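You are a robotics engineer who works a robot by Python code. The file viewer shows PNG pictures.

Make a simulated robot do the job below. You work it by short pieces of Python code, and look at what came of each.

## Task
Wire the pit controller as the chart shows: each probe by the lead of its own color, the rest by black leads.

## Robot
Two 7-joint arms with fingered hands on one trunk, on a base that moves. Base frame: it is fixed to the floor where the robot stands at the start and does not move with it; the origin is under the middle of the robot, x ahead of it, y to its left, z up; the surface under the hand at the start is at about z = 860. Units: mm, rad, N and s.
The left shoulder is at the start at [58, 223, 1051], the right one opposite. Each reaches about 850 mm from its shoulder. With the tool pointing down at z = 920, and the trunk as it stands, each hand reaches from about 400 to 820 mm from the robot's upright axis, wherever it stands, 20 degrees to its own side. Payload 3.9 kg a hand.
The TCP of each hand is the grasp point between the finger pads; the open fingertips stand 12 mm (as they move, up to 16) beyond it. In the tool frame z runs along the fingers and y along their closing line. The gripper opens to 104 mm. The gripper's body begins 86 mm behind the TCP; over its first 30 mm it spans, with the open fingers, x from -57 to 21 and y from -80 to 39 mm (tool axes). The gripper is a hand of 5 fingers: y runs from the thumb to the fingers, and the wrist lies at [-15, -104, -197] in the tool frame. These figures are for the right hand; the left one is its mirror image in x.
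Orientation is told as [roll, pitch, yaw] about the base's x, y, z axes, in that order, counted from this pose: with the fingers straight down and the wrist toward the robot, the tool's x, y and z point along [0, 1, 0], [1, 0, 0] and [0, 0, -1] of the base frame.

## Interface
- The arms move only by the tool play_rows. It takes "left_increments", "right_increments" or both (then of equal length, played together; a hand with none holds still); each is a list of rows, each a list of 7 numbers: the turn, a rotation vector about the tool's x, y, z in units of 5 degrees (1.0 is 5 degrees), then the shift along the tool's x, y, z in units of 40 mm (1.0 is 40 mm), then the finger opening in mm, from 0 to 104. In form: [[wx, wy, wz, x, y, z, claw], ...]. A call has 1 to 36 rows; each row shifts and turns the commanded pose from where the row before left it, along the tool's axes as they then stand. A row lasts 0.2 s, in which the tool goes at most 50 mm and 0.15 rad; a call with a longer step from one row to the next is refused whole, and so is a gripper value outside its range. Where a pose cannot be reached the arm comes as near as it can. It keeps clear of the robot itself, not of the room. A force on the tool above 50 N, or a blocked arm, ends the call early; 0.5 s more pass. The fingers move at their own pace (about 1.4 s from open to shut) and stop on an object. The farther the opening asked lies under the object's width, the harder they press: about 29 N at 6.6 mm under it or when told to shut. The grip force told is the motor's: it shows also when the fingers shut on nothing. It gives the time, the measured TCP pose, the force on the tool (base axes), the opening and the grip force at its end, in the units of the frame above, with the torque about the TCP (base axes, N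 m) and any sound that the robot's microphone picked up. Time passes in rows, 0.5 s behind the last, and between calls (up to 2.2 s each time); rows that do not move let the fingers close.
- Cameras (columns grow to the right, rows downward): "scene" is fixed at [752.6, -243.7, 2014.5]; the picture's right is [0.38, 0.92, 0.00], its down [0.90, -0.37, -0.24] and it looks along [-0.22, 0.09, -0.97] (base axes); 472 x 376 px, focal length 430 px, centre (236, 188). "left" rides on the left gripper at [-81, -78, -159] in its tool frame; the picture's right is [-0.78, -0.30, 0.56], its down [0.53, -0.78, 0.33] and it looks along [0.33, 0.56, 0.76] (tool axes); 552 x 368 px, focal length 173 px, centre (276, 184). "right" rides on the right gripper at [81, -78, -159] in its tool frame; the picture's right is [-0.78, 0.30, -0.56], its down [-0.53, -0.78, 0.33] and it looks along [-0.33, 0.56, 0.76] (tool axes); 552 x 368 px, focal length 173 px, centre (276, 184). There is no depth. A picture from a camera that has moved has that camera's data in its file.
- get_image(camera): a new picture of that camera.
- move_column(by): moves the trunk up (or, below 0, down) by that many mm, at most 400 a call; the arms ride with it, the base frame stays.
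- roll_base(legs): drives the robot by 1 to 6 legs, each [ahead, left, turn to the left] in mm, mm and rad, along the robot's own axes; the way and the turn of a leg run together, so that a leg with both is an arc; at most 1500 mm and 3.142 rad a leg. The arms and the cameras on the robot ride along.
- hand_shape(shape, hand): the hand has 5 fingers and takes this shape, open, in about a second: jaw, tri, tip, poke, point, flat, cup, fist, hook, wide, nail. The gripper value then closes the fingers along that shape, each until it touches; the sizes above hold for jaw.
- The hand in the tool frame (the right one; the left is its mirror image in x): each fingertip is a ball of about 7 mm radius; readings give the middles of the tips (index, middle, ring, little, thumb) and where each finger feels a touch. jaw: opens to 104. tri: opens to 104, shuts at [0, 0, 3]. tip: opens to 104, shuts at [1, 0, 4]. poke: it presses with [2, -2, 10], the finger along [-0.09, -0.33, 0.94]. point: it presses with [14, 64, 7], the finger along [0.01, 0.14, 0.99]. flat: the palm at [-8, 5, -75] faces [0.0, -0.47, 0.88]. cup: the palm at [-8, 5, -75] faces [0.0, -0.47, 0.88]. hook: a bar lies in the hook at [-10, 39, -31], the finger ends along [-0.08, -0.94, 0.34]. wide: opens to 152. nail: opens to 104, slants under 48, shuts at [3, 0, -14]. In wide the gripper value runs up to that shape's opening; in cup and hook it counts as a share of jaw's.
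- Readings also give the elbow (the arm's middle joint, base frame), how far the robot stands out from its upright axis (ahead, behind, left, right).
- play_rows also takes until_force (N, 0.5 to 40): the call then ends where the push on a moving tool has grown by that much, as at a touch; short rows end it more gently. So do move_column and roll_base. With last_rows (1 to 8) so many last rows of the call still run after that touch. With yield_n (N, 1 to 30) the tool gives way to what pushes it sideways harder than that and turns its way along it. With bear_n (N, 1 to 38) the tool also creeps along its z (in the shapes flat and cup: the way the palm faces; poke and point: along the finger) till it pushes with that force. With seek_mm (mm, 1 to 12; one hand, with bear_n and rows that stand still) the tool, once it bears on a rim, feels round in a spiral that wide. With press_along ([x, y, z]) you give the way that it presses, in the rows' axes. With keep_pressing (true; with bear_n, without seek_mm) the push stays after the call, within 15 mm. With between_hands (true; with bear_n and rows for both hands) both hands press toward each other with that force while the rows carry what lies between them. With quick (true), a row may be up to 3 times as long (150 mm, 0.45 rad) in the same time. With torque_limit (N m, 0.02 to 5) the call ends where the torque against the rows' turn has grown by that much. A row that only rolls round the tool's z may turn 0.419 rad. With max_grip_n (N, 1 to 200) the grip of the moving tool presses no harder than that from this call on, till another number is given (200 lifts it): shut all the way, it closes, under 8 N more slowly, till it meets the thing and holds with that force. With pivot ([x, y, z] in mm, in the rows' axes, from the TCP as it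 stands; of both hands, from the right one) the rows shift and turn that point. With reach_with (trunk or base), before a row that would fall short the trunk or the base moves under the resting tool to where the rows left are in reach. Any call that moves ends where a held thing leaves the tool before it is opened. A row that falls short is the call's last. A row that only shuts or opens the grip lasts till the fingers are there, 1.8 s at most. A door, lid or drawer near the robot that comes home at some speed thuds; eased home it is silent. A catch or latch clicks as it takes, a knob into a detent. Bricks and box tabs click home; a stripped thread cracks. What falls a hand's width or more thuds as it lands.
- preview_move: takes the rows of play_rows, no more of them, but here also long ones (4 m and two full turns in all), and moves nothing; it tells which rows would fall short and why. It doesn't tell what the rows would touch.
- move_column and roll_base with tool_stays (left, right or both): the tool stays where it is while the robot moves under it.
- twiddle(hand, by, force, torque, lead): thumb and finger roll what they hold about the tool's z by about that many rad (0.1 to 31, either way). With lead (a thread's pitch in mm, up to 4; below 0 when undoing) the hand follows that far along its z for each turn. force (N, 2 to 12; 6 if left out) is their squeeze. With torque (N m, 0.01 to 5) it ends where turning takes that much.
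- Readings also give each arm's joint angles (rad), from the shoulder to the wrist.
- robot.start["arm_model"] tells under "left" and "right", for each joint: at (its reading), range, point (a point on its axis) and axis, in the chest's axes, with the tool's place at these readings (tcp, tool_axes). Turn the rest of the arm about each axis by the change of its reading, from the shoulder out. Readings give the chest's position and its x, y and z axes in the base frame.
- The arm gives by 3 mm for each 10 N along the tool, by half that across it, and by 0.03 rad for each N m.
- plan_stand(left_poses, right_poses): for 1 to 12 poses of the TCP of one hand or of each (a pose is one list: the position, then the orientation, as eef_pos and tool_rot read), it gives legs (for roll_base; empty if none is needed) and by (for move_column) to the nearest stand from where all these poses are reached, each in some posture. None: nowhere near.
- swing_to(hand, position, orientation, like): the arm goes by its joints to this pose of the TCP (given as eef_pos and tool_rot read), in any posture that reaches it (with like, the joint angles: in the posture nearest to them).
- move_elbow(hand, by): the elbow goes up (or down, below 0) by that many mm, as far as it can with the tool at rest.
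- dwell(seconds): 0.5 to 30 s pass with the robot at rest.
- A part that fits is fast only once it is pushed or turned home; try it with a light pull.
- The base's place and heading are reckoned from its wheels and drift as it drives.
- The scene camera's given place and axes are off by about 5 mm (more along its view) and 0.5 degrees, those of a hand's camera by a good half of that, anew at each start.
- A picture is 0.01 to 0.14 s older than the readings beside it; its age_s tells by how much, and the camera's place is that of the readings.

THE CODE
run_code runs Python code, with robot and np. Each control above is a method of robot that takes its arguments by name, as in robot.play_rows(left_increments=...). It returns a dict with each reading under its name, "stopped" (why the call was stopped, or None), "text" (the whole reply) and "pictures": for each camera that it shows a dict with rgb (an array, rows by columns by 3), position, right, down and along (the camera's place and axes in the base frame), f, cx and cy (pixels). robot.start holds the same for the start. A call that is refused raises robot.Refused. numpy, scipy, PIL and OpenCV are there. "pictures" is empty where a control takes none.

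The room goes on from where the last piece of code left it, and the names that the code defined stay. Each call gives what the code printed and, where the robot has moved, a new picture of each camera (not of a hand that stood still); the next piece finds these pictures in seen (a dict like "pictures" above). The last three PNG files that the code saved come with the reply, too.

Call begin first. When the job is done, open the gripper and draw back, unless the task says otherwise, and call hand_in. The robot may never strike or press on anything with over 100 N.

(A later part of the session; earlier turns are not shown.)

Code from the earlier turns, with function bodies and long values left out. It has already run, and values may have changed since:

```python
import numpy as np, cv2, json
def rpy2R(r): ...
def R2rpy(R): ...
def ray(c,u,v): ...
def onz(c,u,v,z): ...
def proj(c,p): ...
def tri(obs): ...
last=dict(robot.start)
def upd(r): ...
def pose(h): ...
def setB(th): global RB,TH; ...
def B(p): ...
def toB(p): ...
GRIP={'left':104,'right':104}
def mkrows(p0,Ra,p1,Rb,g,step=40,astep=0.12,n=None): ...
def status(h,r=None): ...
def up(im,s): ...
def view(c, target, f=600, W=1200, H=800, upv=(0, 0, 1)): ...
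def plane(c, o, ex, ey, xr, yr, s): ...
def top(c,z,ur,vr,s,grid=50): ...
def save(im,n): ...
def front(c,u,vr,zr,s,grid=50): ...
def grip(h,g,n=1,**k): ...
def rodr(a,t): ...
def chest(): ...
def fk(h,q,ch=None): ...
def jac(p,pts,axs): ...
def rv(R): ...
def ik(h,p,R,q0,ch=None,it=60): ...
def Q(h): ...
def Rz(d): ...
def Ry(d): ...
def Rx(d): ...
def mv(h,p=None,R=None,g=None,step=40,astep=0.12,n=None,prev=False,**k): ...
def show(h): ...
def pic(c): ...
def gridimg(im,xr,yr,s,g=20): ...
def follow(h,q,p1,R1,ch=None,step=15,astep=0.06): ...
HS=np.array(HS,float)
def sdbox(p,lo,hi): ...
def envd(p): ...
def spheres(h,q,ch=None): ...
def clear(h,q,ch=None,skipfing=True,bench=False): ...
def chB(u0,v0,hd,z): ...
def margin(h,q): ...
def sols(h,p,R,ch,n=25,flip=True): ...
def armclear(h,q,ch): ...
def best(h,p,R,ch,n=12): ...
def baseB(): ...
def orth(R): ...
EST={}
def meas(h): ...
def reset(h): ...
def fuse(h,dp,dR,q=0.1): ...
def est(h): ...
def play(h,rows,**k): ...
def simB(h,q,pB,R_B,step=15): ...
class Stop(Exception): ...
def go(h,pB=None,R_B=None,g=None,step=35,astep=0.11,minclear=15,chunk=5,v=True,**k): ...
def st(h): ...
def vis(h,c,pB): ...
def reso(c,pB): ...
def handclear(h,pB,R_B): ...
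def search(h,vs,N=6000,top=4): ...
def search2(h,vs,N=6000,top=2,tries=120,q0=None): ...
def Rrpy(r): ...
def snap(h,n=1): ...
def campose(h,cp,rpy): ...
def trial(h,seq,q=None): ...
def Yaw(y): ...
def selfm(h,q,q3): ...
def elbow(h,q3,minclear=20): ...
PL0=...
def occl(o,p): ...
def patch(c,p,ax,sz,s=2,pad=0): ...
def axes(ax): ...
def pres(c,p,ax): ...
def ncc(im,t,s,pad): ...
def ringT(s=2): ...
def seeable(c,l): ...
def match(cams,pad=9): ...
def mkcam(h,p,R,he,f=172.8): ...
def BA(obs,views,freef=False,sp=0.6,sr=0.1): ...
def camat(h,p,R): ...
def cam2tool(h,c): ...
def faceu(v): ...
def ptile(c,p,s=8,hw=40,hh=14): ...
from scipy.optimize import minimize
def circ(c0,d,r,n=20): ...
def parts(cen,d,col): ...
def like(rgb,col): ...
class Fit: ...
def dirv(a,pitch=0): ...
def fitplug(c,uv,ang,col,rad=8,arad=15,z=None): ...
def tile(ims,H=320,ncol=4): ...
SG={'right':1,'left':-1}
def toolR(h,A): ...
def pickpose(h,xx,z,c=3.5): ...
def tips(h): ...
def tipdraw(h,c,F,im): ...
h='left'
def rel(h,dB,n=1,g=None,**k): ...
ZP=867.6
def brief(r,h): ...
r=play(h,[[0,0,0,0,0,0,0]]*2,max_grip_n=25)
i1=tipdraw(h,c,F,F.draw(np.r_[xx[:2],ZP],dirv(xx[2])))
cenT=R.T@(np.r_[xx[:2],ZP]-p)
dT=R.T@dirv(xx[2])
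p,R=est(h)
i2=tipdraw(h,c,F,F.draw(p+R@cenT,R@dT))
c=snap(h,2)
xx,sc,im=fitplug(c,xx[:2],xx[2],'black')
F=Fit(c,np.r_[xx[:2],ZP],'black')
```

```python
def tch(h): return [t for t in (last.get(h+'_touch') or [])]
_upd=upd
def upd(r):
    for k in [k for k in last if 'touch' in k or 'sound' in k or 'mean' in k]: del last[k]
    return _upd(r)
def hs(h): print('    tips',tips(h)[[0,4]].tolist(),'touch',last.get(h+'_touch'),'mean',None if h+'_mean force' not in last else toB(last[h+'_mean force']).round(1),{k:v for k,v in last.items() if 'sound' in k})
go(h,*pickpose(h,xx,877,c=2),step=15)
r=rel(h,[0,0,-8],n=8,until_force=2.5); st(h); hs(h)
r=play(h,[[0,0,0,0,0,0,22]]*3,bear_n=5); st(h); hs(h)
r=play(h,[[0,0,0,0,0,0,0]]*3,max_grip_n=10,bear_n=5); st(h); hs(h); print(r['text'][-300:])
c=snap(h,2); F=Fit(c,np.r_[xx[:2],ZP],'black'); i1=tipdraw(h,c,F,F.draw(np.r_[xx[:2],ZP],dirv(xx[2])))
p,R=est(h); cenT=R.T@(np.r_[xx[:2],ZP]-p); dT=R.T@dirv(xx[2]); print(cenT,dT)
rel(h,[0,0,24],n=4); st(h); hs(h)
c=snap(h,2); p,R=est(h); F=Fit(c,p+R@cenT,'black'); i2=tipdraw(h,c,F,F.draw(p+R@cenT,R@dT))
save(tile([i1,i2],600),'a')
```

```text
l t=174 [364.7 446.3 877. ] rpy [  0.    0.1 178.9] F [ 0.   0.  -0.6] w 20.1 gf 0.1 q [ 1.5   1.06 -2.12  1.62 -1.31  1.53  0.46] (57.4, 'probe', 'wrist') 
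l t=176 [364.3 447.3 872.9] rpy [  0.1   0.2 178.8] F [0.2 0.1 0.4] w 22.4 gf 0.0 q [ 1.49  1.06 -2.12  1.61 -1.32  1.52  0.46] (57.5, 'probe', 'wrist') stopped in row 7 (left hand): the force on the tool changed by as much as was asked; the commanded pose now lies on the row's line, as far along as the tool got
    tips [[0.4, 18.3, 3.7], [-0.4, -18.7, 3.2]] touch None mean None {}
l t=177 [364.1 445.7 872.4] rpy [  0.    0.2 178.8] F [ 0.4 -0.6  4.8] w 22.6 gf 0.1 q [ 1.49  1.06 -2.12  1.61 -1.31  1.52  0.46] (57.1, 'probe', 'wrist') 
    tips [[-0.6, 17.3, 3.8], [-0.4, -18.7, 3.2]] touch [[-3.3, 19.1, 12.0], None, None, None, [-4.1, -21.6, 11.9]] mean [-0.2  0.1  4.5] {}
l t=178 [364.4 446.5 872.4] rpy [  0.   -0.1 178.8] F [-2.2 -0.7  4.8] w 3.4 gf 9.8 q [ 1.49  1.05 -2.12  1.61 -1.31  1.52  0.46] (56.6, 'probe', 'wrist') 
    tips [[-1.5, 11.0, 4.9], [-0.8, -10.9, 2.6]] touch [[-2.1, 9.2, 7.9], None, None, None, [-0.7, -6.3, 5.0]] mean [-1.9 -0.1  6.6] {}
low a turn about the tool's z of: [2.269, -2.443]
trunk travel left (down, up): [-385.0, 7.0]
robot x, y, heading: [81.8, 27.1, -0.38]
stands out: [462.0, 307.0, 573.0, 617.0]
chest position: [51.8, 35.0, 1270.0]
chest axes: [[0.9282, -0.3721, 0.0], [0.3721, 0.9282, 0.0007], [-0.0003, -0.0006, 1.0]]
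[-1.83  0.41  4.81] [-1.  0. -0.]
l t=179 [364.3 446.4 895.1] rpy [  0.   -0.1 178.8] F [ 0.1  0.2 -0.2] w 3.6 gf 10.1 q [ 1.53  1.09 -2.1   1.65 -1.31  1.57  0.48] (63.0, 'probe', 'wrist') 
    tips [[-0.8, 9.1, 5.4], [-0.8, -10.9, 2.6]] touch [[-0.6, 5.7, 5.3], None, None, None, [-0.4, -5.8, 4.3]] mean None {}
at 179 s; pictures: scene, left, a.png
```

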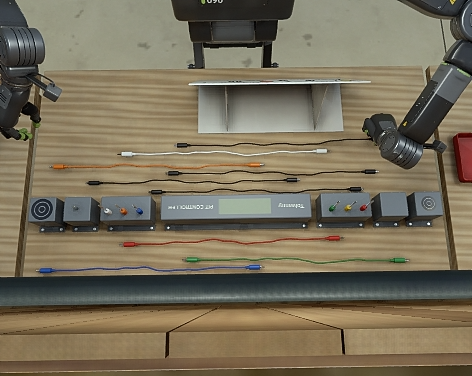

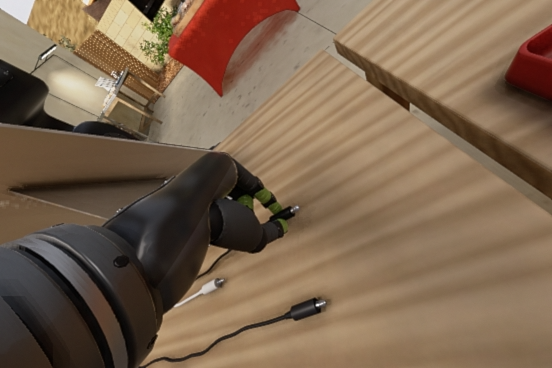

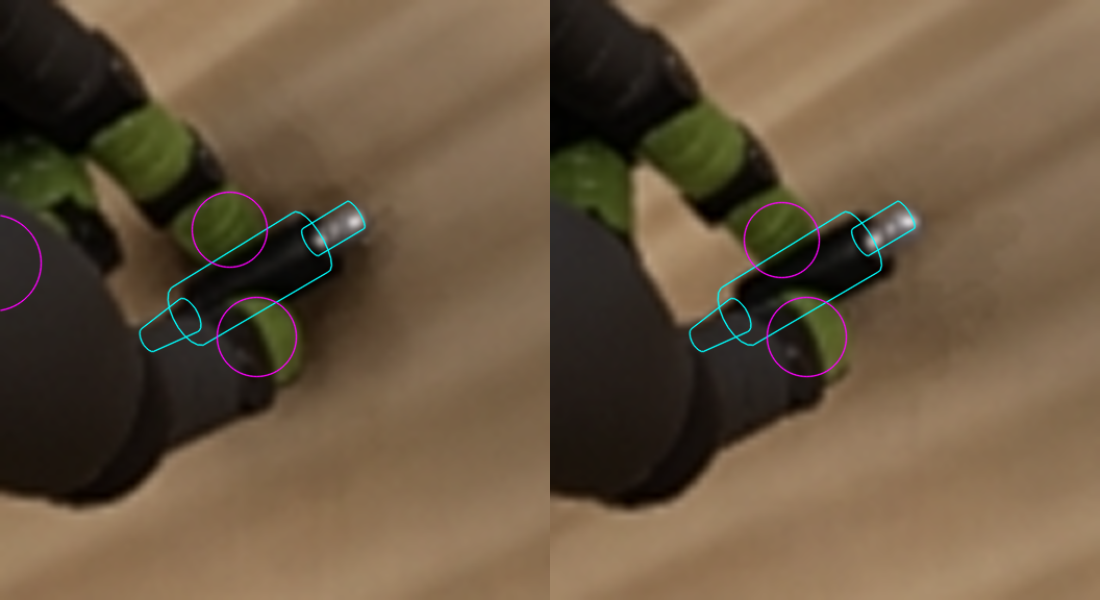

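```python
from scipy.ndimage import map_coordinates as mc
def edgepts(F,P_,n=120):
    H=cv2.convexHull(F.px(P_).astype(np.float32),clockwise=False)[:,0].astype(float)
    H2=np.vstack([H,H[:1]]); seg=np.diff(H2,axis=0); ln=np.linalg.norm(seg,axis=1)+1e-9; cum=np.r_[0,np.cumsum(ln)]
    t=(np.arange(n)+.5)/n*cum[-1]; k=np.searchsorted(cum,t)-1; X=H2[k]+seg[k]*((t-cum[k])/ln[k])[:,None]
    nn=np.stack([seg[k,1],-seg[k,0]],1)/ln[k,None]; nn*=np.sign(((X-H.mean(0))*nn).sum(1))[:,None]
    return X,nn
def sat(im): f=im.astype(np.float32); return -(f[...,0]-f[...,2])/(f[...,0]+f[...,2]+20)
def handscore(F,cen,d,x0=-1):
    pr=parts(cen,d,F.col); a=F.px(np.array([cen,cen+14*d])); ax=a[1]-a[0]; o=max(1.2*F.pp,F.S*.8); sc=0
    for key,Lm,lo,wt in (('body',F.L/F.Ls,x0/14,1.),('pin',F.L2/F.L2s,1.35,.5)):
        X,n=edgepts(F,pr[key]); w=np.clip((((X-a[0])@ax)/(ax@ax)-lo)*6,0,1)
        f=lambda Y: mc(Lm,[Y[:,1],Y[:,0]],order=1,mode='nearest')
        sc+=wt*(sum(f(X-n*o*k)-f(X+n*o*k) for k in (.4,1.))*w).sum()/w.sum()
    return sc
HELD={}
def inhand(h,col,cenT,n=4,fixz=None,pitch=0,c=None):
    if c is None: c=snap(h,n)
    p,R=toB(c['p']),RB.T@c['R']; s=SG[h]
    F=Fit(c,p+R@(cenT+[s*6,0,0]),col,half=30,S=10); F.L2=sat(F.im)
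    F.Ls=np.percentile(F.L,98)-np.median(F.L); F.L2s=0.3
    z=cenT[2] if fixz is None else fixz
    def un(x):
        d=np.array([s*np.cos(np.radians(x[2])),np.sin(np.radians(x[2])),np.sin(np.radians(pitch))]); d/=np.linalg.norm(d)
        return np.array([x[0],x[1],z]),d
    def f(x):
        ce,d=un(x); return -handscore(F,p+R@ce,R@d,x0=2)+0.004*x[1]**2
    g=min((f([cenT[0]+a,b,t]),cenT[0]+a,b,t) for a in (-3,-1.5,0,1.5,3) for b in (-3,-1.5,0,1.5,3) for t in (-8,0,8)); x0=np.array(g[1:])
    r=minimize(f,x0,method='Nelder-Mead',options=dict(initial_simplex=np.vstack([x0,x0+np.diag([1,1,3])]),xatol=.02,fatol=1e-4))
    ce,d=un(r.x); tipT=ce+d*(23.5 if col=='black' else 28)
    print('  inhand',ce.round(2),'yaw %.1f'%r.x[2],'tip',tipT.round(2),'score %.2f'%-r.fun)
    HELD[h]=dict(cen=ce,d=d,tip=tipT,col=col)
    return np.hstack([F.im,F.draw(p+R@ce,R@d)])
i1=inhand(h,'black',cenT)
go(h,[365,446,950],step=15); hs(h)
i2=inhand(h,'black',cenT)
upd(robot.dwell(seconds=5)); st(h); hs(h)
i3=inhand(h,'black',cenT)
save(tile([i1,i2,i3],400,1),'a')
```

```text
inhand [-3.36 -0.67  4.81] yaw -1.4 tip [-26.85  -1.25   4.81] score 1.21
l t=181 [365.  446.2 950. ] rpy [  0.   -0.1 178.8] F [-0.1 -0.3 -0.9] w 4.2 gf 10.2 q [ 1.64  1.15 -2.06  1.73 -1.28  1.71  0.52] (59.4, 'chart', 'hand') 
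    tips [[-0.5, 11.3, 4.8], [-1.3, -11.0, 2.9]] touch [[-1.0, 5.9, 4.3], None, None, None, [-1.3, -5.7, 4.1]] mean None {}
  inhand [-4.21  0.07  4.81] yaw -3.4 tip [-27.67  -1.31   4.81] score 1.23
l t=186 [365.  446.2 950. ] rpy [  0.   -0.1 178.8] F [-0.2 -0.2  0.2] w 3.1 gf 9.9 q [ 1.64  1.15 -2.06  1.73 -1.28  1.71  0.52] (59.5, 'chart', 'hand') 
    tips [[-0.5, 11.3, 4.8], [-0.1, -11.4, 3.0]] touch [[-1.8, 5.7, 4.9], None, None, None, [0.0, -6.6, 4.9]] mean [-0.   0.  -0.2] {}
  inhand [-3.59 -0.24  4.81] yaw -4.6 tip [-27.02  -2.11   4.81] score 1.23
at 186 s; pictures: scene, left, a.png
```

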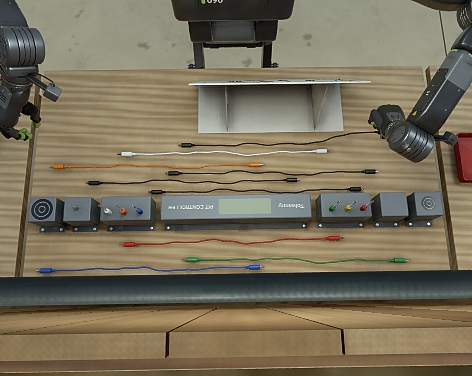

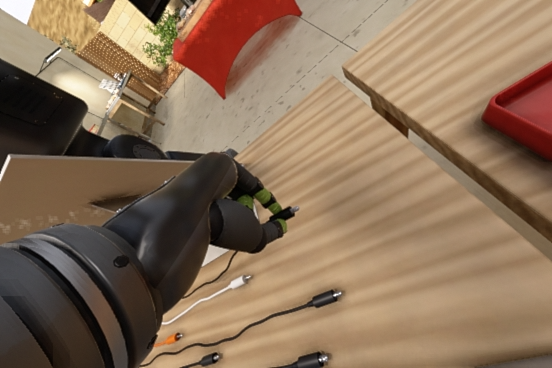

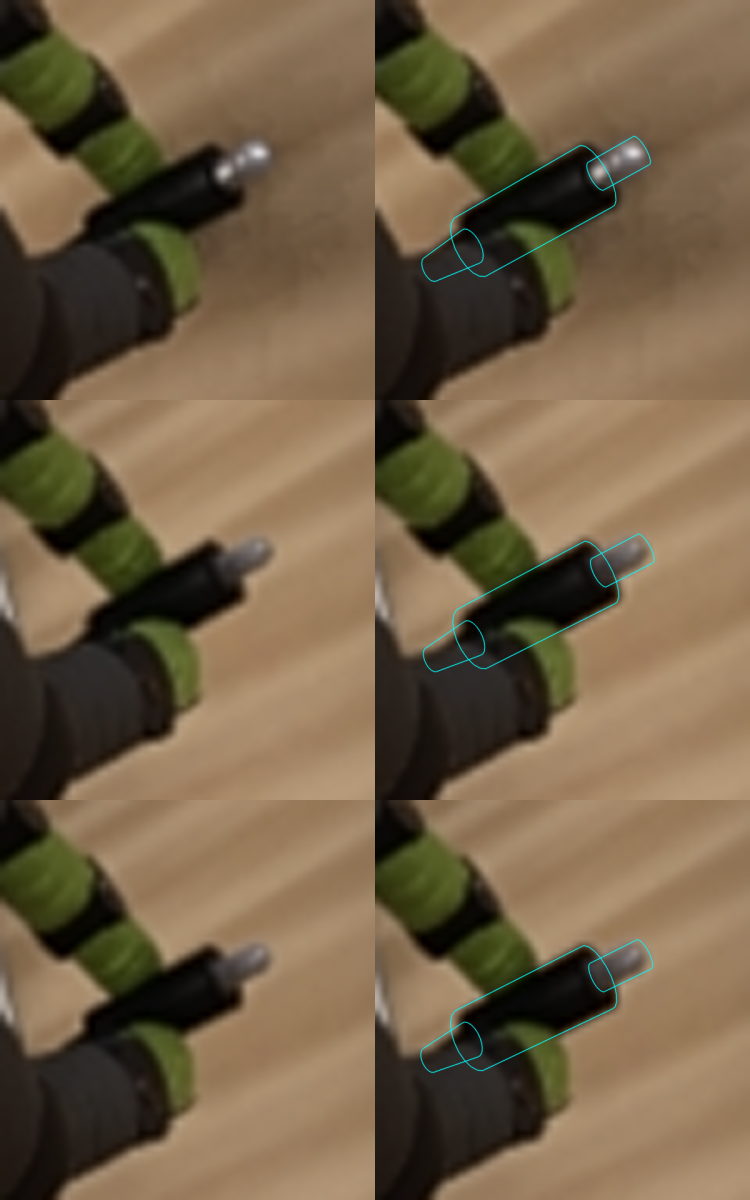

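```python
def cands(ho,target,cps,rpys):
    out=[]
    for cp in cps:
        for rpy in rpys:
            p,R=campose(ho,cp,rpy); c=camat(ho,B(p),RB@R)
            if not all(vis(ho,c,np.array(target)+d) for d in ([25,0,0],[-25,0,0],[0,0,20],[0,0,-20])) or handclear(ho,p,R)<30: continue
            m=proj(c,B(target)); out.append((np.linalg.norm(proj(c,B(np.array(target)+[0,0,1]))-m),p,R,cp,rpy))
    out.sort(key=lambda a:-a[0]); return out
tg=np.array([470,330,1110.])
o=cands('right',tg,[(u,v,z) for u in (400,480) for v in (0,80) for z in (1150,1250)],[(r,p_,y) for r in (0,20,40,60) for p_ in (0,-20) for y in (-20,0,25)])
k=0
for sc,p,R,cp,rpy in o[:25]:
    qs,ok,cl,mg=simB('right',Q('right'),p,R,step=40); print(round(sc,2),cp,rpy,p.round(),ok,cl,round(mg,2))
    k+=ok
    if k>4: break
```

```text
1.42 (480, 80, 1150) (40, -20, 25) [ 583.  172. 1013.] True (51.2, 'probe', 'hand') 0.14
1.14 (480, 0, 1150) (40, -20, 25) [ 583.   92. 1013.] True (37.8, 'probe', 'hand') 0.17
1.09 (480, 80, 1150) (60, 0, 25) [ 510.  201. 1000.] True (65.7, 'chart', 'wrist') 0.14
1.02 (400, 80, 1250) (20, 0, 25) [ 480.   93. 1073.] True (90.2, 'chart', 'hand') 0.1
0.98 (400, 80, 1150) (40, -20, 25) [ 503.  172. 1013.] True (19.0, 'chart', 'wrist') 0.0
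at 186 s; pictures: none, as the robot has not moved
```

```python
go('left',[400,440,1030],Yaw(150),step=25)
go('left',[420,350,1100],Yaw(90),step=25)
p,R=campose('right',(480,70,1150),(40,-20,25))
go('right',[480,-150,1150],Rrpy((20,-10,0)))
go('right',p,R)
def sideview(h,ho,H=None):
    H=HELD[h] if H is None else H
    c=snap(ho,4); p,R=est(h); F=Fit(c,p+R@H['cen'],H['col'],half=35,S=8)
    return np.hstack([F.im,tipdraw(h,c,F,F.draw(p+R@H['cen'],R@H['d']))])
i1=inhand(h,'black',cenT); i2=sideview('left','right'); hs(h)
save(tile([i1,i2],450,1),'a')
```

```text
l t=188 [ 399.5  440.  1030.5] rpy [ -0.    0.  150.1] F [-0.2 -0.2 -0.2] w 3.4 gf 10.4 q [ 1.81  1.07 -2.01  1.82 -1.39  1.96  0.2 ] (46.8, 'chart', 'hand') 
l t=191 [ 419.6  349.9 1100.3] rpy [-0.  -0.  89.9] F [ 0.4 -0.1 -0.3] w 5.0 gf 9.8 q [ 2.09  0.85 -2.11  2.17 -1.6   1.88 -0.37] (51.2, 'chart', 'hand') 
r t=195 [ 478.1 -149.7 1151. ] rpy [ 20.1 -10.1  -0. ] F [-0.3  0.1  0. ] w 14.1 gf 0.0 q [ 1.6   1.31 -1.48  2.37 -2.11  1.   -1.83] (120.6, 'probe', 'hand') 
r t=199 [ 585.6  161.8 1013.9] rpy [ 39.8 -20.   25.1] F [ 0.3 -0.8  0. ] w 14.1 gf 0.0 q [ 1.27  0.41 -1.66  1.51 -2.43  0.2  -1.81] (109.2, 'dev', 'hand') stopped in row 6 (left hand): the held thing left the tool; the commanded pose is now the measured one
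Traceback (most recent call last):
  File "code45", line 6, in <module>
    go('right',p,R)
    ~~^^^^^^^^^^^^^
  File "code22", line 51, in go
    if r['stopped']: st(h); raise Stop(r['stopped'])
                            ^^^^^^^^^^^^^^^^^^^^^^^^
Stop: stopped in row 6 (left hand): the held thing left the tool; the commanded pose is now the measured one
at 199 s; pictures: scene, right, left
```

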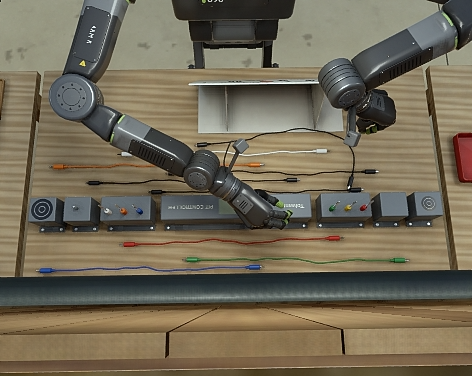

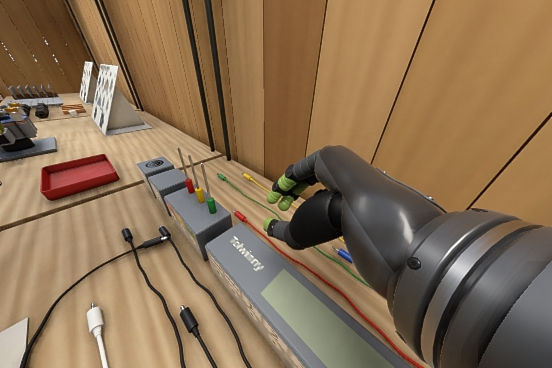

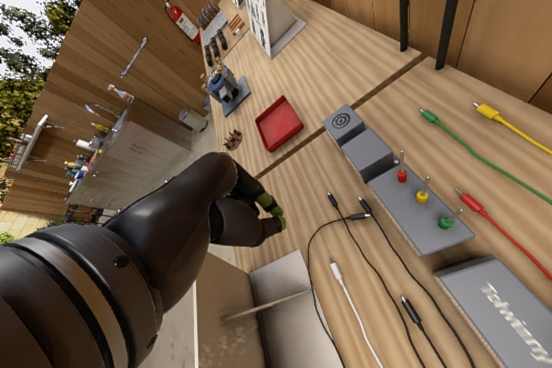

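```python
print(last['text'][-400:])
reset('left'); reset('right'); st('left'); st('right')
Rl=Rx(-30)@Yaw(179)
print(Rl[:,0]); 
trial('left',[([440,330,1080],Yaw(150)),([460,270,1010],Rl),([460,270,1010],Rx(30)@Yaw(179))])
c=snap('right'); print(toB(c['position']),proj(c,B([460,270,1010])))
```

```text
the tool's z of: [2.793, -1.571]
trunk travel left (down, up): [-390.0, 1.0]
robot x, y, heading: [81.8, 27.1, -0.38]
stands out: [575.0, 301.0, 535.0, 403.0]
chest position: [54.6, 35.9, 1275.4]
chest axes: [[0.9282, -0.3721, -0.0018], [0.3721, 0.9282, -0.0009], [0.002, 0.0002, 1.0]]
heard: thud
stopped in row 6 (left hand): the held thing left the tool; the commanded pose is now the measured one
l t=199 [ 420.3  351.3 1099. ] rpy [-0.   0.2 89.9] F [-0.3 -0.1  0.4] w 0.0 gf 8.2 q [ 2.09  0.86 -2.11  2.18 -1.59  1.88 -0.37] (50.2, 'chart', 'hand') stopped in row 6 (left hand): the held thing left the tool; the commanded pose is now the measured one
r t=199 [ 585.6  161.8 1013.9] rpy [ 39.8 -20.   25.1] F [ 0.3 -0.8  0. ] w 14.1 gf 0.0 q [ 1.27  0.41 -1.66  1.51 -2.43  0.2  -1.81] (109.2, 'dev', 'hand') stopped in row 6 (left hand): the held thing left the tool; the commanded pose is now the measured one
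[-0.02 -0.87  0.5 ]
l [ 440  330 1080] [  0.   0. 150.] True (49.9, 'chart', 'hand') 0.1 [ 1.95  0.71 -2.1   1.7  -1.09  1.88  0.36] sees [553] [179] res 0.05
l [ 460  270 1010] [ 30.   0. 179.] True (55.0, 'probe', 'hand') 0.16 [ 1.66  0.81 -1.99  1.44 -0.73  1.6   0.29] sees [374] [-459] res 0.08
l [ 460  270 1010] [-30.  -0. 179.] True (55.2, 'probe', 'hand') 0.22 [ 1.78  0.28 -2.27  1.37 -0.96  1.79  1.03] sees [553] [104] res 0.03
[ 479.12   69.56 1147.95] [113.74 223.88]
at 199 s; pictures: none, as the robot has not moved
```

```python
go('left',[440,330,1080],Yaw(150),g=12); go('left',[460,270,1010],Rl)
def profile(h,ho,x=0,s=6):
    c=snap(ho,4); p,R=EST[h]['p'],EST[h]['R']
    im=gridimg(plane(c,p+R[:,0]*x,R[:,1],R[:,2],(-55,55),(-75,20),s),(-55,55),(-75,20),s,10)
    for i in (0,4):
        t=tips(h)[i]; cv2.circle(im,(int((t[1]+55)*s),int((t[2]+75)*s)),3,(255,0,255),-1)
    return im
ims=[profile('left','right')]; hs(h)
for sh,gs in [('nail',[22,12,5]),('jaw',[12])]:
    upd(robot.hand_shape(shape=sh,hand=h))
    for g in gs:
        play(h,[[0,0,0,0,0,0,g]]*3); ims.append(profile('left','right')); print(sh,g,last[h+'_gripper_width']); hs(h)
save(tile(ims,570,3),'a')
```

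```text
l t=203 [ 439.8  330.5 1081. ] rpy [ -0.2   0.  150.1] F [ 0.2 -0.2  0.2] w 10.4 gf 0.1 q [ 2.    0.7  -2.16  1.72 -1.07  1.85  0.35] (71.7, 'chart', 'hand') 
l t=205 [ 460.3  269.9 1010. ] rpy [ 29.9   0.5 179.1] F [-0.3 -0.4  0.2] w 10.4 gf 0.0 q [ 1.7   0.81 -2.05  1.45 -0.71  1.57  0.27] (55.5, 'probe', 'hand') 
    tips [[-1.0, 11.5, 3.8], [0.5, -12.9, 2.4]] touch None mean None {}
nail 22 22.6
    tips [[-3.5, 18.9, -14.2], [-2.2, -18.9, -14.8]] touch None mean [-0.1  0.1 -0. ] {}
nail 12 11.9
    tips [[-3.2, 13.7, -12.7], [-3.3, -13.9, -15.5]] touch None mean [ 0.  -0.1 -0. ] {}
nail 5 6.1
    tips [[-3.1, 10.4, -14.1], [-1.7, -10.1, -15.6]] touch None mean [-0.1 -0.1 -0.1] {}
jaw 12 12.2
    tips [[-5.7, 11.5, 3.4], [0.0, -13.6, 3.1]] touch None mean [0.  0.1 0.2] {}
at 215 s; pictures: scene, left, a.png
```

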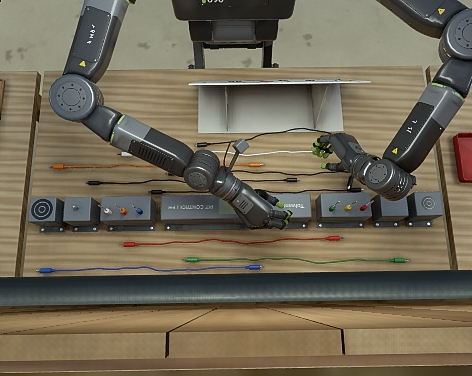

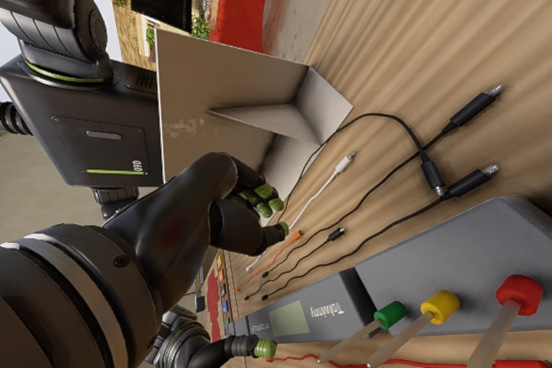

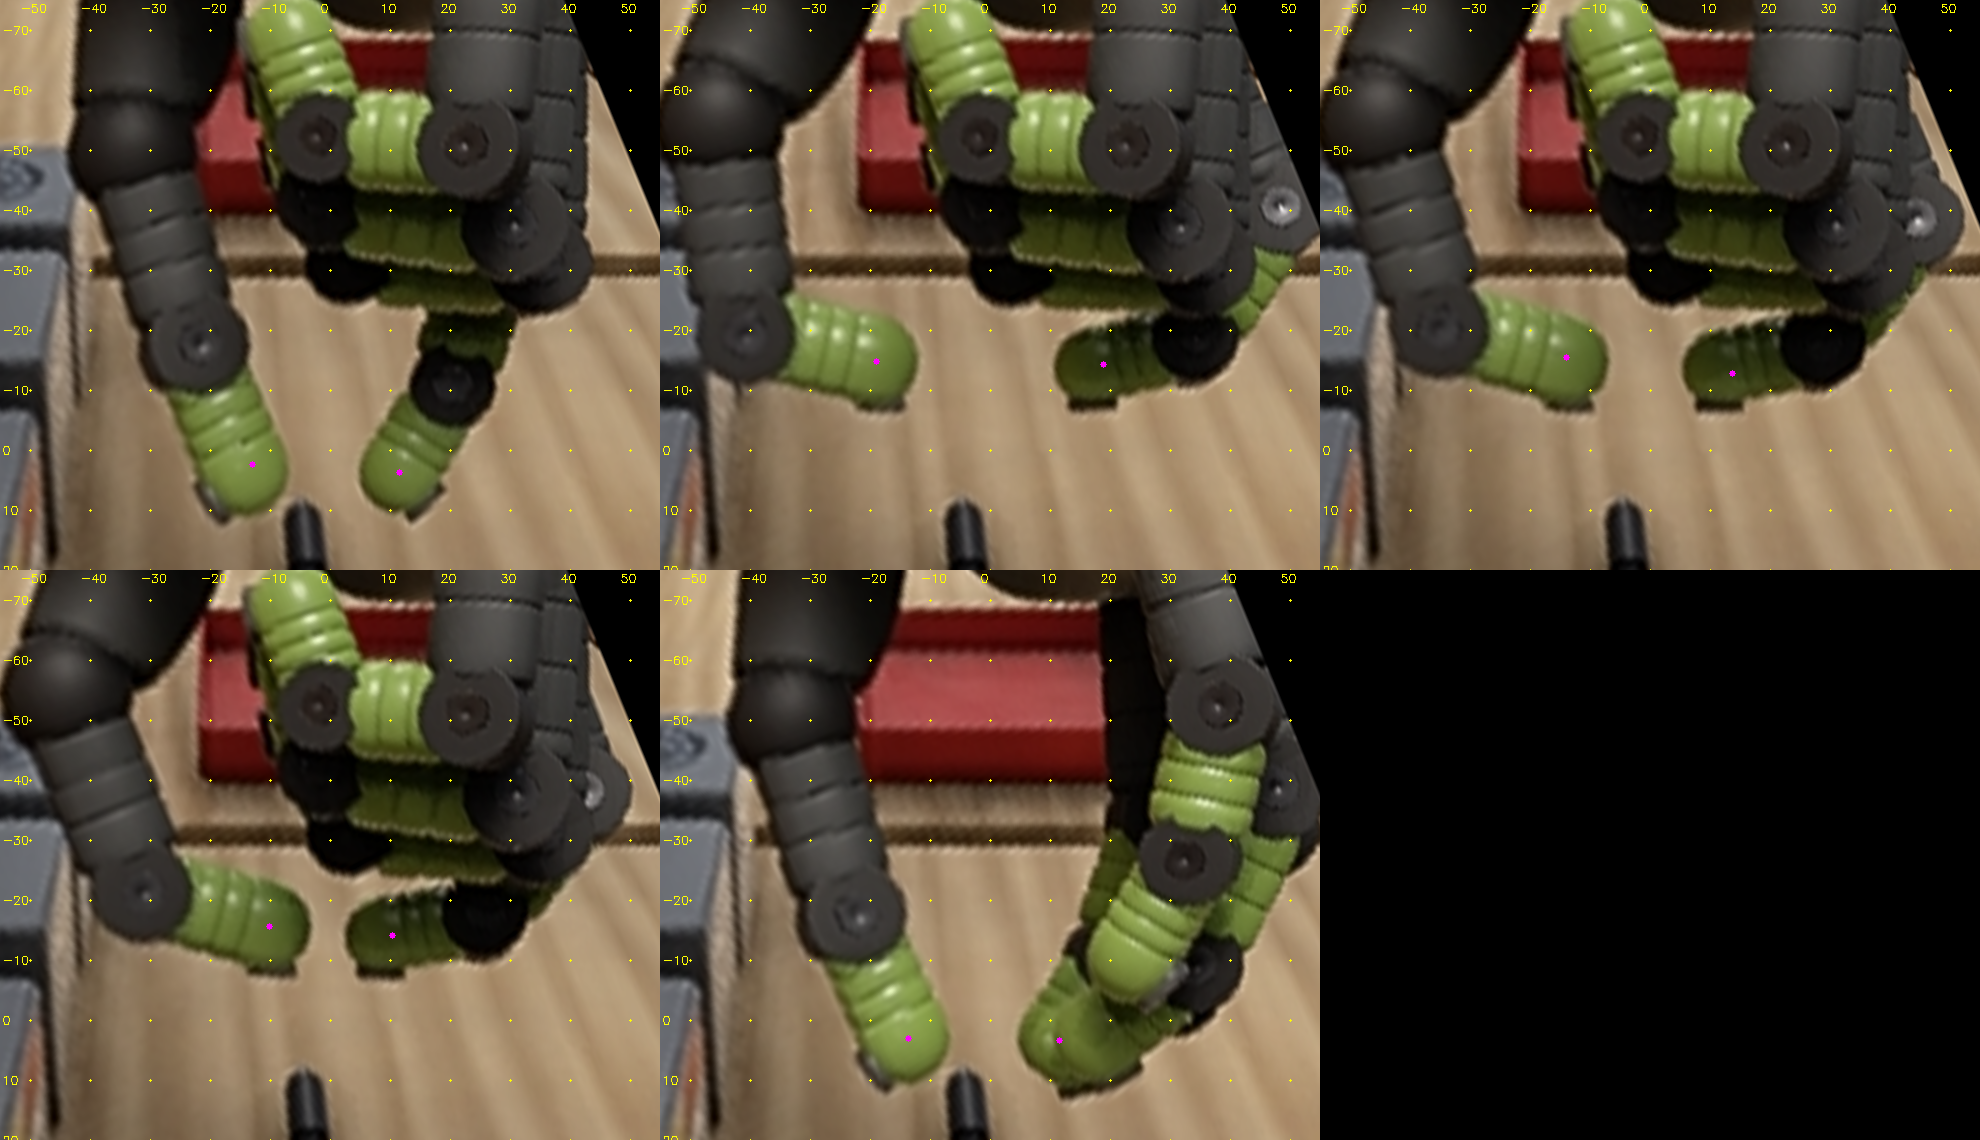

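```python
upd(robot.hand_shape(shape='nail',hand='left')); play('left',[[0,0,0,0,0,0,22]])
go('left',[440,350,1100],Yaw(150)); go('left',[420,520,1120],Yaw(60))
go('right',[480,-150,1150],Rrpy((20,-10,0)))
go('right',[420,-380,1080],Yaw(-60))
upd(robot.hand_shape(shape='nail',hand='right')); play('right',[[0,0,0,0,0,0,22]]); hs('right')
h='right'
if Q(h)[2]>-2.0: elbow(h,-2.15)
go(h,[420,-440,960],Yaw(-130)); go(h,[425,-450,905],Yaw(-180.1))
c=snap(h,2); xx,sc,im=fitplug(c,PL0['OR'],-90,'orange'); print(xx,sc)
save(tile([im],500),'a'); save(top(pic('left'),865,(250,650),(50,620),2.4),'b')
```

```text
l t=221 [ 440.5  349.2 1099.9] rpy [  0.1   0.1 150. ] F [-0.5  0.1 -0.4] w 22.7 gf 0.0 q [ 2.02  0.75 -2.14  1.71 -1.08  1.9   0.31] (71.0, 'chart', 'hand') 
l t=225 [ 419.4  520.1 1120.2] rpy [-0.1 -0.2 59.9] F [-0.6 -0.7  0.1] w 22.7 gf 0.1 q [ 2.4   1.55 -2.25  2.2  -2.12  1.74 -1.54] (132.3, 'chart', 'hand') 
r t=229 [ 481.1 -150.8 1148.5] rpy [ 20.  -10.3   0.1] F [-0.1  0.8  0. ] w 14.1 gf 0.1 q [ 1.59  1.31 -1.46  2.35 -2.11  0.99 -1.85] (117.0, 'probe', 'hand') 
r t=233 [ 420.4 -380.5 1081.8] rpy [  0.1  -0.1 -60.1] F [-0.1  1.3 -0.5] w 14.1 gf 0.0 q [ 1.49  1.48 -1.48  2.26 -2.2   1.74 -1.38] (168.7, 'probe', 'hand') 
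    tips [[2.7, 17.8, -14.0], [2.6, -18.9, -15.0]] touch None mean [-0.1 -0.   0.2] {}
elbow dz 21 [0.9 0.8 0.4] r t=237 [ 420.2 -380.  1082. ] rpy [  0.2  -0.1 -60. ] F [-0.4 -0.3 -0.9] w 21.9 gf 0.0 q [ 1.96  1.47 -1.98  2.26 -2.19  1.69 -1.34] (167.6, 'probe', 'hand') 
r t=241 [ 419.5 -439.2  960.5] rpy [  -0.    0. -130.] F [0.  0.2 1. ] w 21.9 gf 0.1 q [ 1.62  1.16 -2.02  1.67 -1.82  1.77 -0.35] (102.4, 'probe', 'wrist') 
r t=245 [ 424.  -449.7  904.9] rpy [  0.1  -0.1 179.9] F [0.1 0.2 0. ] w 21.9 gf 0.2 q [ 1.42  1.02 -1.95  1.14 -1.37  1.72  0.09] (77.6, 'dev', 'hand') 
[ 419.44 -445.86  -90.84] 0.6666337251663208
at 245 s; pictures: scene, right, left, a.png, b.png
```

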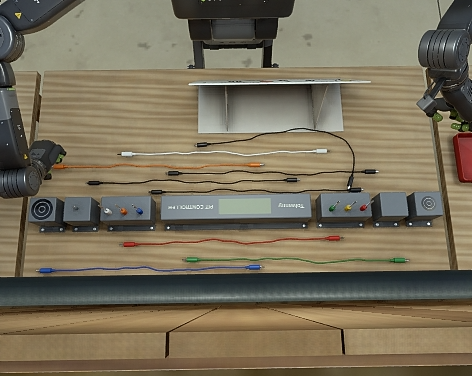

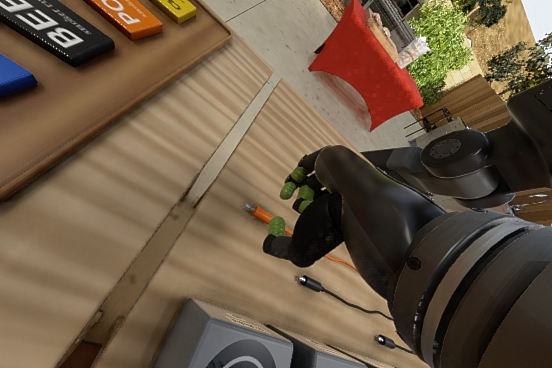

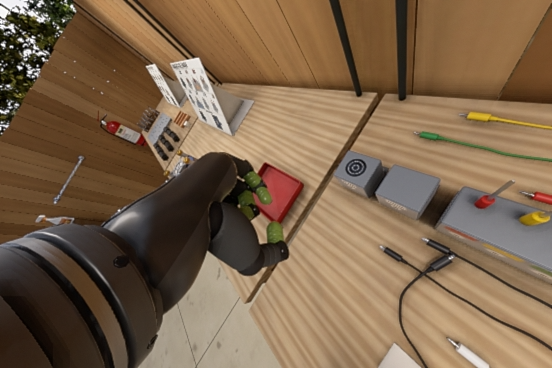

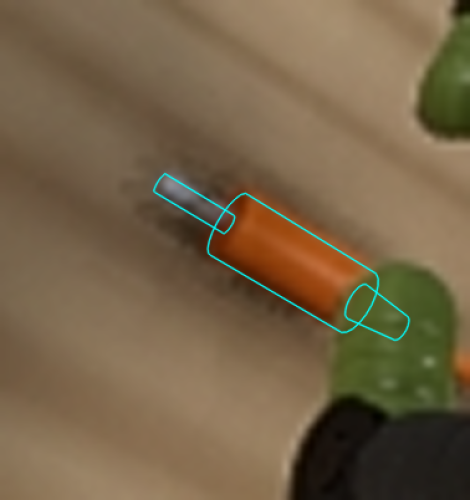

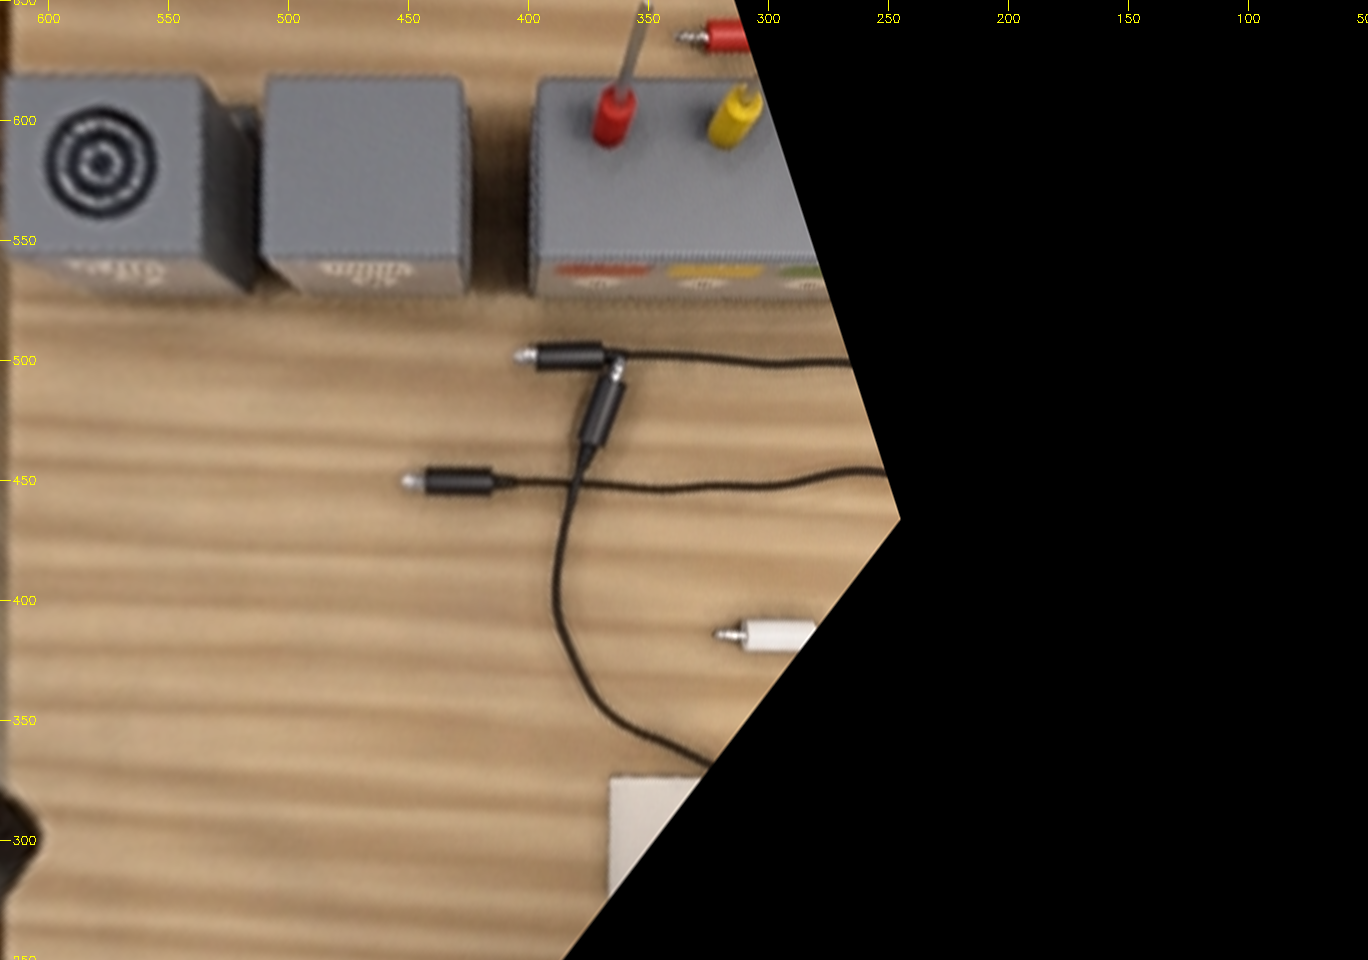

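```python
HS_TIP=HS.copy()
HS=np.array([(3,20,-14,7),(3,36,-18,8),(5,48,-38,10),(-9,35,-32,10),(7,42,-60,11),(-9,36,-55,12),(9,32,-80,13),(-12,32,-80,13),(-30,30,-80,13),(-45,25,-85,13),
    (-27,22,-43,12),(-9,0,-33,9),(-44,20,-55,12),(-40,0,-52,11),(2,-40,-20,9),(2,-43,-38,10),(3,-46,-55,11),(5,-34,-80,16),
    (0,0,-97,22),(-35,0,-97,22),(-15,-40,-115,36),(-15,-68,-148,40),(-15,-104,-197,55),(35,-82,-170,14),(60,-88,-175,14),(88,-88,-172,26)],float)
ZT=861.6
def nailpose(h,xx,dz,c=2.0):
    return np.r_[xx[:2]-(c+2.8)*dirv(xx[2])[:2],ZT-7.5+dz],toolR(h,xx[2])
go(h,*nailpose(h,xx,5),step=20)
r=rel(h,[0,0,-9],n=9,until_force=2.5); st(h); hs(h)
r=play(h,[[0,0,0,0,0,0,22]]*2,bear_n=3); st(h); hs(h)
r=play(h,[[0,0,0,0,0,0,0]]*3,max_grip_n=5,bear_n=3); st(h); hs(h)
p,R=est(h); cenT=R.T@(np.r_[xx[:2],ZP]-p); print(cenT)
ims=[inhand(h,'orange',cenT)]
rel(h,[0,0,14],n=2); st(h); hs(h); ims.append(inhand(h,'orange',cenT))
for i in range(3):
    upd(robot.dwell(seconds=10)); st(h); hs(h); ims.append(inhand(h,'orange',cenT))
save(tile(ims,330,2),'a')
```

```text
r t=246 [ 419.2 -440.8  859. ] rpy [  0.1  -0.  179.3] F [-0.4  0.   0.2] w 21.9 gf 0.0 q [ 1.31  0.96 -1.94  1.08 -1.35  1.63  0.09] (49.7, 'dev', 'hand') 
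r t=248 [ 418.2 -440.2  853.9] rpy [  0.1  -0.2 179.5] F [ 0.4 -0.2  0. ] w 22.7 gf 0.0 q [ 1.3   0.95 -1.94  1.06 -1.35  1.62  0.08] (45.2, 'dev', 'hand') stopped in row 9 (right hand): the force on the tool changed by as much as was asked; the commanded pose now lies on the row's line, as far along as the tool got
    tips [[1.2, 18.8, -14.6], [2.6, -18.9, -15.3]] touch None mean None {}
r t=249 [ 419.8 -441.6  853.9] rpy [  0.2  -0.1 179.5] F [ 0.6 -0.1 -0.8] w 21.8 gf 0.1 q [ 1.3   0.95 -1.94  1.05 -1.35  1.62  0.07] (44.7, 'dev', 'hand') 
    tips [[2.4, 17.9, -13.9], [2.6, -18.9, -15.3]] touch None mean [ 0.3 -0.2  0.1] {}
r t=251 [ 419.8 -441.7  853.6] rpy [  0.2  -0.1 179.5] F [-0.8  0.4  1.8] w 7.5 gf 4.8 q [ 1.29  0.95 -1.94  1.05 -1.35  1.62  0.07] (43.9, 'dev', 'hand') 
    tips [[3.4, 9.8, -14.1], [3.2, -13.4, -15.1]] touch [[4.1, 7.1, -11.6], None, None, None, [3.6, -7.2, -14.5]] mean [-0.5  0.5  3.2] {}
[  4.23   0.38 -14.01]
  inhand [  3.78  -0.88 -14.01] yaw -1.6 tip [ 31.77  -1.64 -14.01] score 0.95
r t=252 [ 419.  -441.1  866.8] rpy [  0.2  -0.1 179.5] F [ 0.3  0.4 -1.1] w 7.4 gf 5.1 q [ 1.32  0.98 -1.94  1.1  -1.36  1.65  0.09] (53.6, 'dev', 'hand') 
    tips [[2.9, 9.9, -13.8], [3.2, -13.4, -15.1]] touch [[2.6, 4.7, -14.1], None, None, None, [2.3, -6.3, -15.1]] mean None {}
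  inhand [  4.33  -1.05 -14.01] yaw -0.7 tip [ 32.32  -1.4  -14.01] score 1.16
r t=262 [ 419.  -441.1  866.8] rpy [  0.2  -0.1 179.5] F [-0.6  1.  -0.3] w 7.4 gf 4.7 q [ 1.32  0.98 -1.94  1.09 -1.36  1.65  0.09] (53.8, 'dev', 'hand') 
    tips [[2.9, 9.9, -13.8], [2.3, -12.7, -14.0]] touch [[3.7, 4.4, -14.2], None, None, None, [1.2, -7.1, -14.5]] mean [-0.1  0.  -0.1] {}
  inhand [  4.23  -1.12 -14.01] yaw -3.3 tip [ 32.18  -2.75 -14.01] score 1.13
r t=272 [ 419.  -441.1  866.8] rpy [  0.2  -0.1 179.5] F [-0.1 -0.9 -0.3] w 7.6 gf 5.1 q [ 1.32  0.98 -1.94  1.09 -1.36  1.65  0.09] (53.8, 'dev', 'hand') 
    tips [[3.8, 8.5, -14.4], [2.3, -12.7, -14.0]] touch [[2.9, 4.7, -14.6], None, None, None, [2.2, -7.5, -15.2]] mean [ 0.  -0.  -0.1] {}
  inhand [  4.24  -1.22 -14.01] yaw -4.2 tip [ 32.16  -3.27 -14.01] score 1.08
r t=282 [ 419.  -441.1  866.8] rpy [  0.2  -0.1 179.5] F [ 0.4 -0.  -0.1] w 7.2 gf 5.1 q [ 1.32  0.98 -1.94  1.09 -1.36  1.65  0.09] (53.8, 'dev', 'hand') 
    tips [[4.2, 10.2, -12.9], [3.0, -13.3, -15.4]] touch [[3.3, 5.3, -14.6], None, None, None, [3.2, -6.8, -14.5]] mean [-0.1  0.1 -0.1] {}
  inhand [  4.35  -0.93 -14.01] yaw -1.1 tip [ 32.34  -1.46 -14.01] score 1.10
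at 282 s; pictures: scene, right, a.png
```

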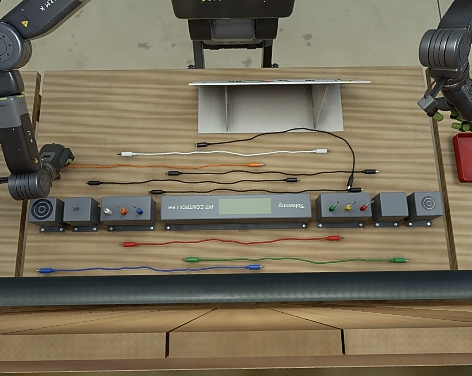

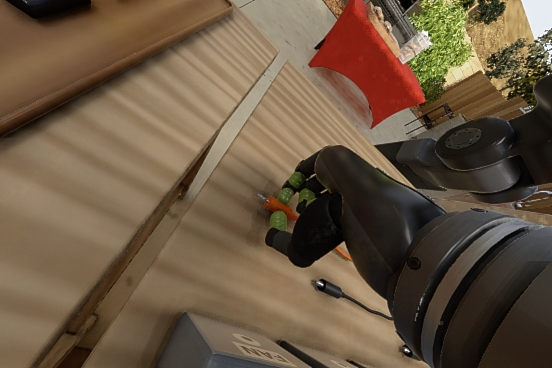

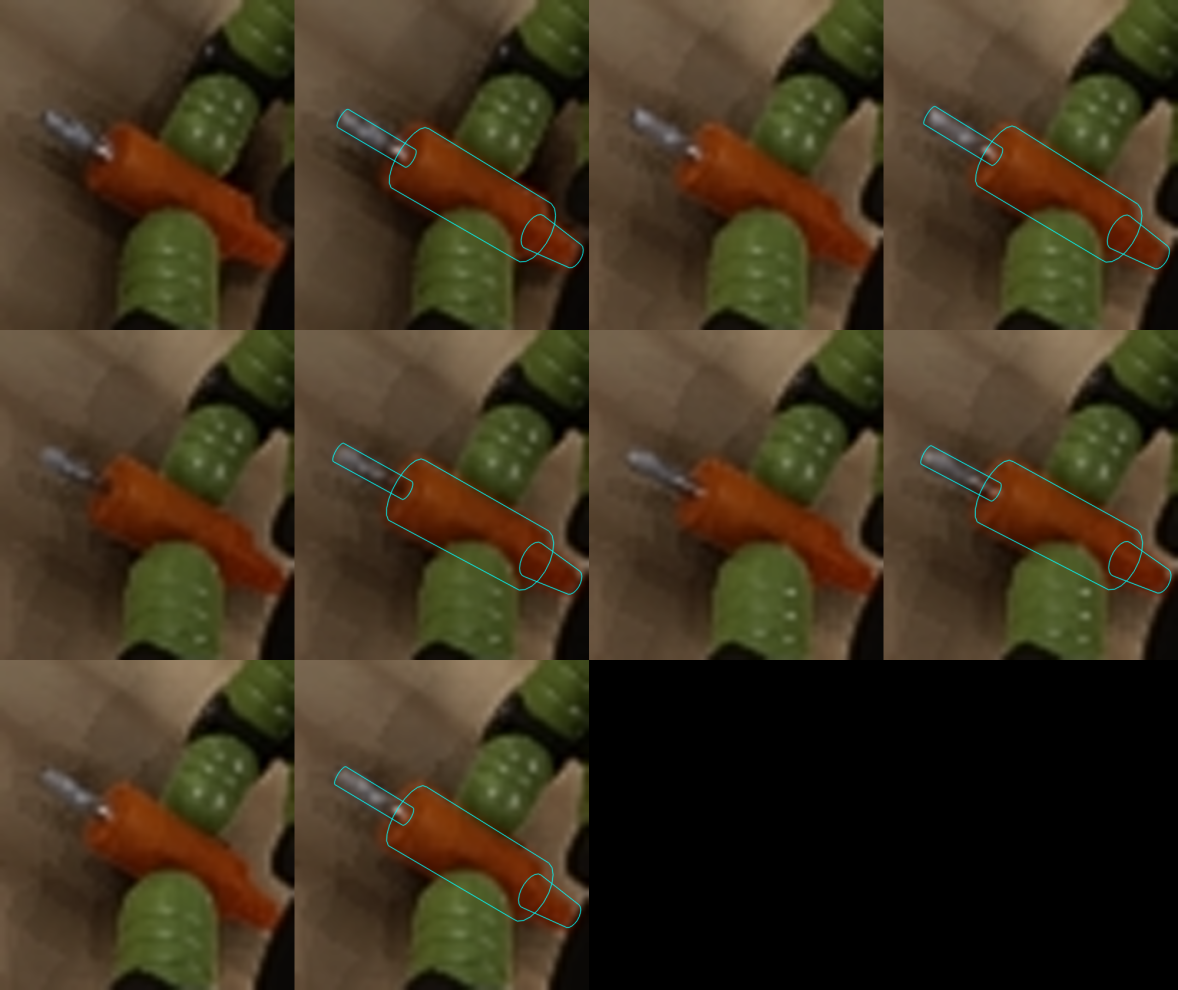

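```python
ims=[]
for f in (5,10,10,16,16):
    play(h,[[0,0,0,0,0,0,0]]*2,max_grip_n=f); upd(robot.dwell(seconds=8)); st(h); hs(h); ims.append(inhand(h,'orange',cenT))
    if last['stopped']: break
save(tile(ims,330,2),'a')
```

```text
r t=291 [ 418.9 -440.9  866.6] rpy [  0.2  -0.1 179.5] F [-0.3  0.3 -1. ] w 7.3 gf 5.0 q [ 1.32  0.98 -1.94  1.09 -1.36  1.65  0.09] (53.8, 'dev', 'hand') 
    tips [[4.5, 10.2, -13.4], [3.0, -13.3, -15.4]] touch [[4.4, 5.4, -14.5], None, None, None, [3.3, -6.9, -14.8]] mean [-0.   0.  -0.1] {}
  inhand [  4.53  -1.15 -14.01] yaw -2.4 tip [ 32.51  -2.34 -14.01] score 1.17
r t=299 [ 418.9 -440.8  866.5] rpy [  0.1  -0.1 179.5] F [ 0.2 -0.3  0.8] w 7.4 gf 9.7 q [ 1.32  0.98 -1.94  1.09 -1.36  1.65  0.09] (53.8, 'dev', 'hand') 
    tips [[3.9, 8.6, -13.8], [3.0, -13.3, -15.4]] touch [[2.4, 4.2, -13.6], None, None, None, [3.6, -7.4, -15.6]] mean [-0.1  0.1 -0.1] {}
  inhand [  4.38  -1.04 -14.01] yaw -1.7 tip [ 32.36  -1.88 -14.01] score 1.09
r t=308 [ 418.9 -440.7  866.4] rpy [  0.1  -0.1 179.5] F [-0.3 -0.  -0.5] w 6.0 gf 10.1 q [ 1.32  0.98 -1.94  1.09 -1.36  1.65  0.09] (53.8, 'dev', 'hand') 
    tips [[5.1, 9.5, -13.7], [4.1, -12.8, -16.3]] touch [[4.8, 5.5, -13.9], None, None, None, [4.0, -7.1, -15.1]] mean [-0.1  0.1 -0.2] {}
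  inhand [  5.24  -0.98 -14.01] yaw -2.0 tip [ 33.22  -1.95 -14.01] score 1.17
r t=317 [ 418.8 -440.7  866.4] rpy [  0.1  -0.1 179.5] F [ 0.6  0.7 -0.1] w 5.3 gf 15.6 q [ 1.32  0.98 -1.94  1.09 -1.36  1.65  0.09] (53.8, 'dev', 'hand') 
    tips [[4.1, 7.5, -13.9], [2.7, -12.8, -15.2]] touch [[2.5, 4.3, -13.5], None, None, None, [2.2, -8.2, -14.4]] mean [-0.  -0.  -0.1] {}
  inhand [  4.1   -1.18 -14.01] yaw -3.8 tip [ 32.03  -3.06 -14.01] score 1.12
r t=325 [ 418.8 -440.7  866.4] rpy [  0.1  -0.1 179.5] F [0.3 0.6 0.2] w 5.4 gf 15.7 q [ 1.32  0.98 -1.94  1.09 -1.36  1.65  0.09] (53.8, 'dev', 'hand') 
    tips [[4.1, 7.5, -13.9], [2.7, -12.8, -15.2]] touch [[2.9, 4.2, -13.4], None, None, None, [3.4, -7.3, -14.9]] mean [ 0.1 -0.  -0.1] {}
  inhand [  4.04  -1.4  -14.01] yaw -3.0 tip [ 32.    -2.85 -14.01] score 1.18
at 325 s; pictures: scene, a.png
```

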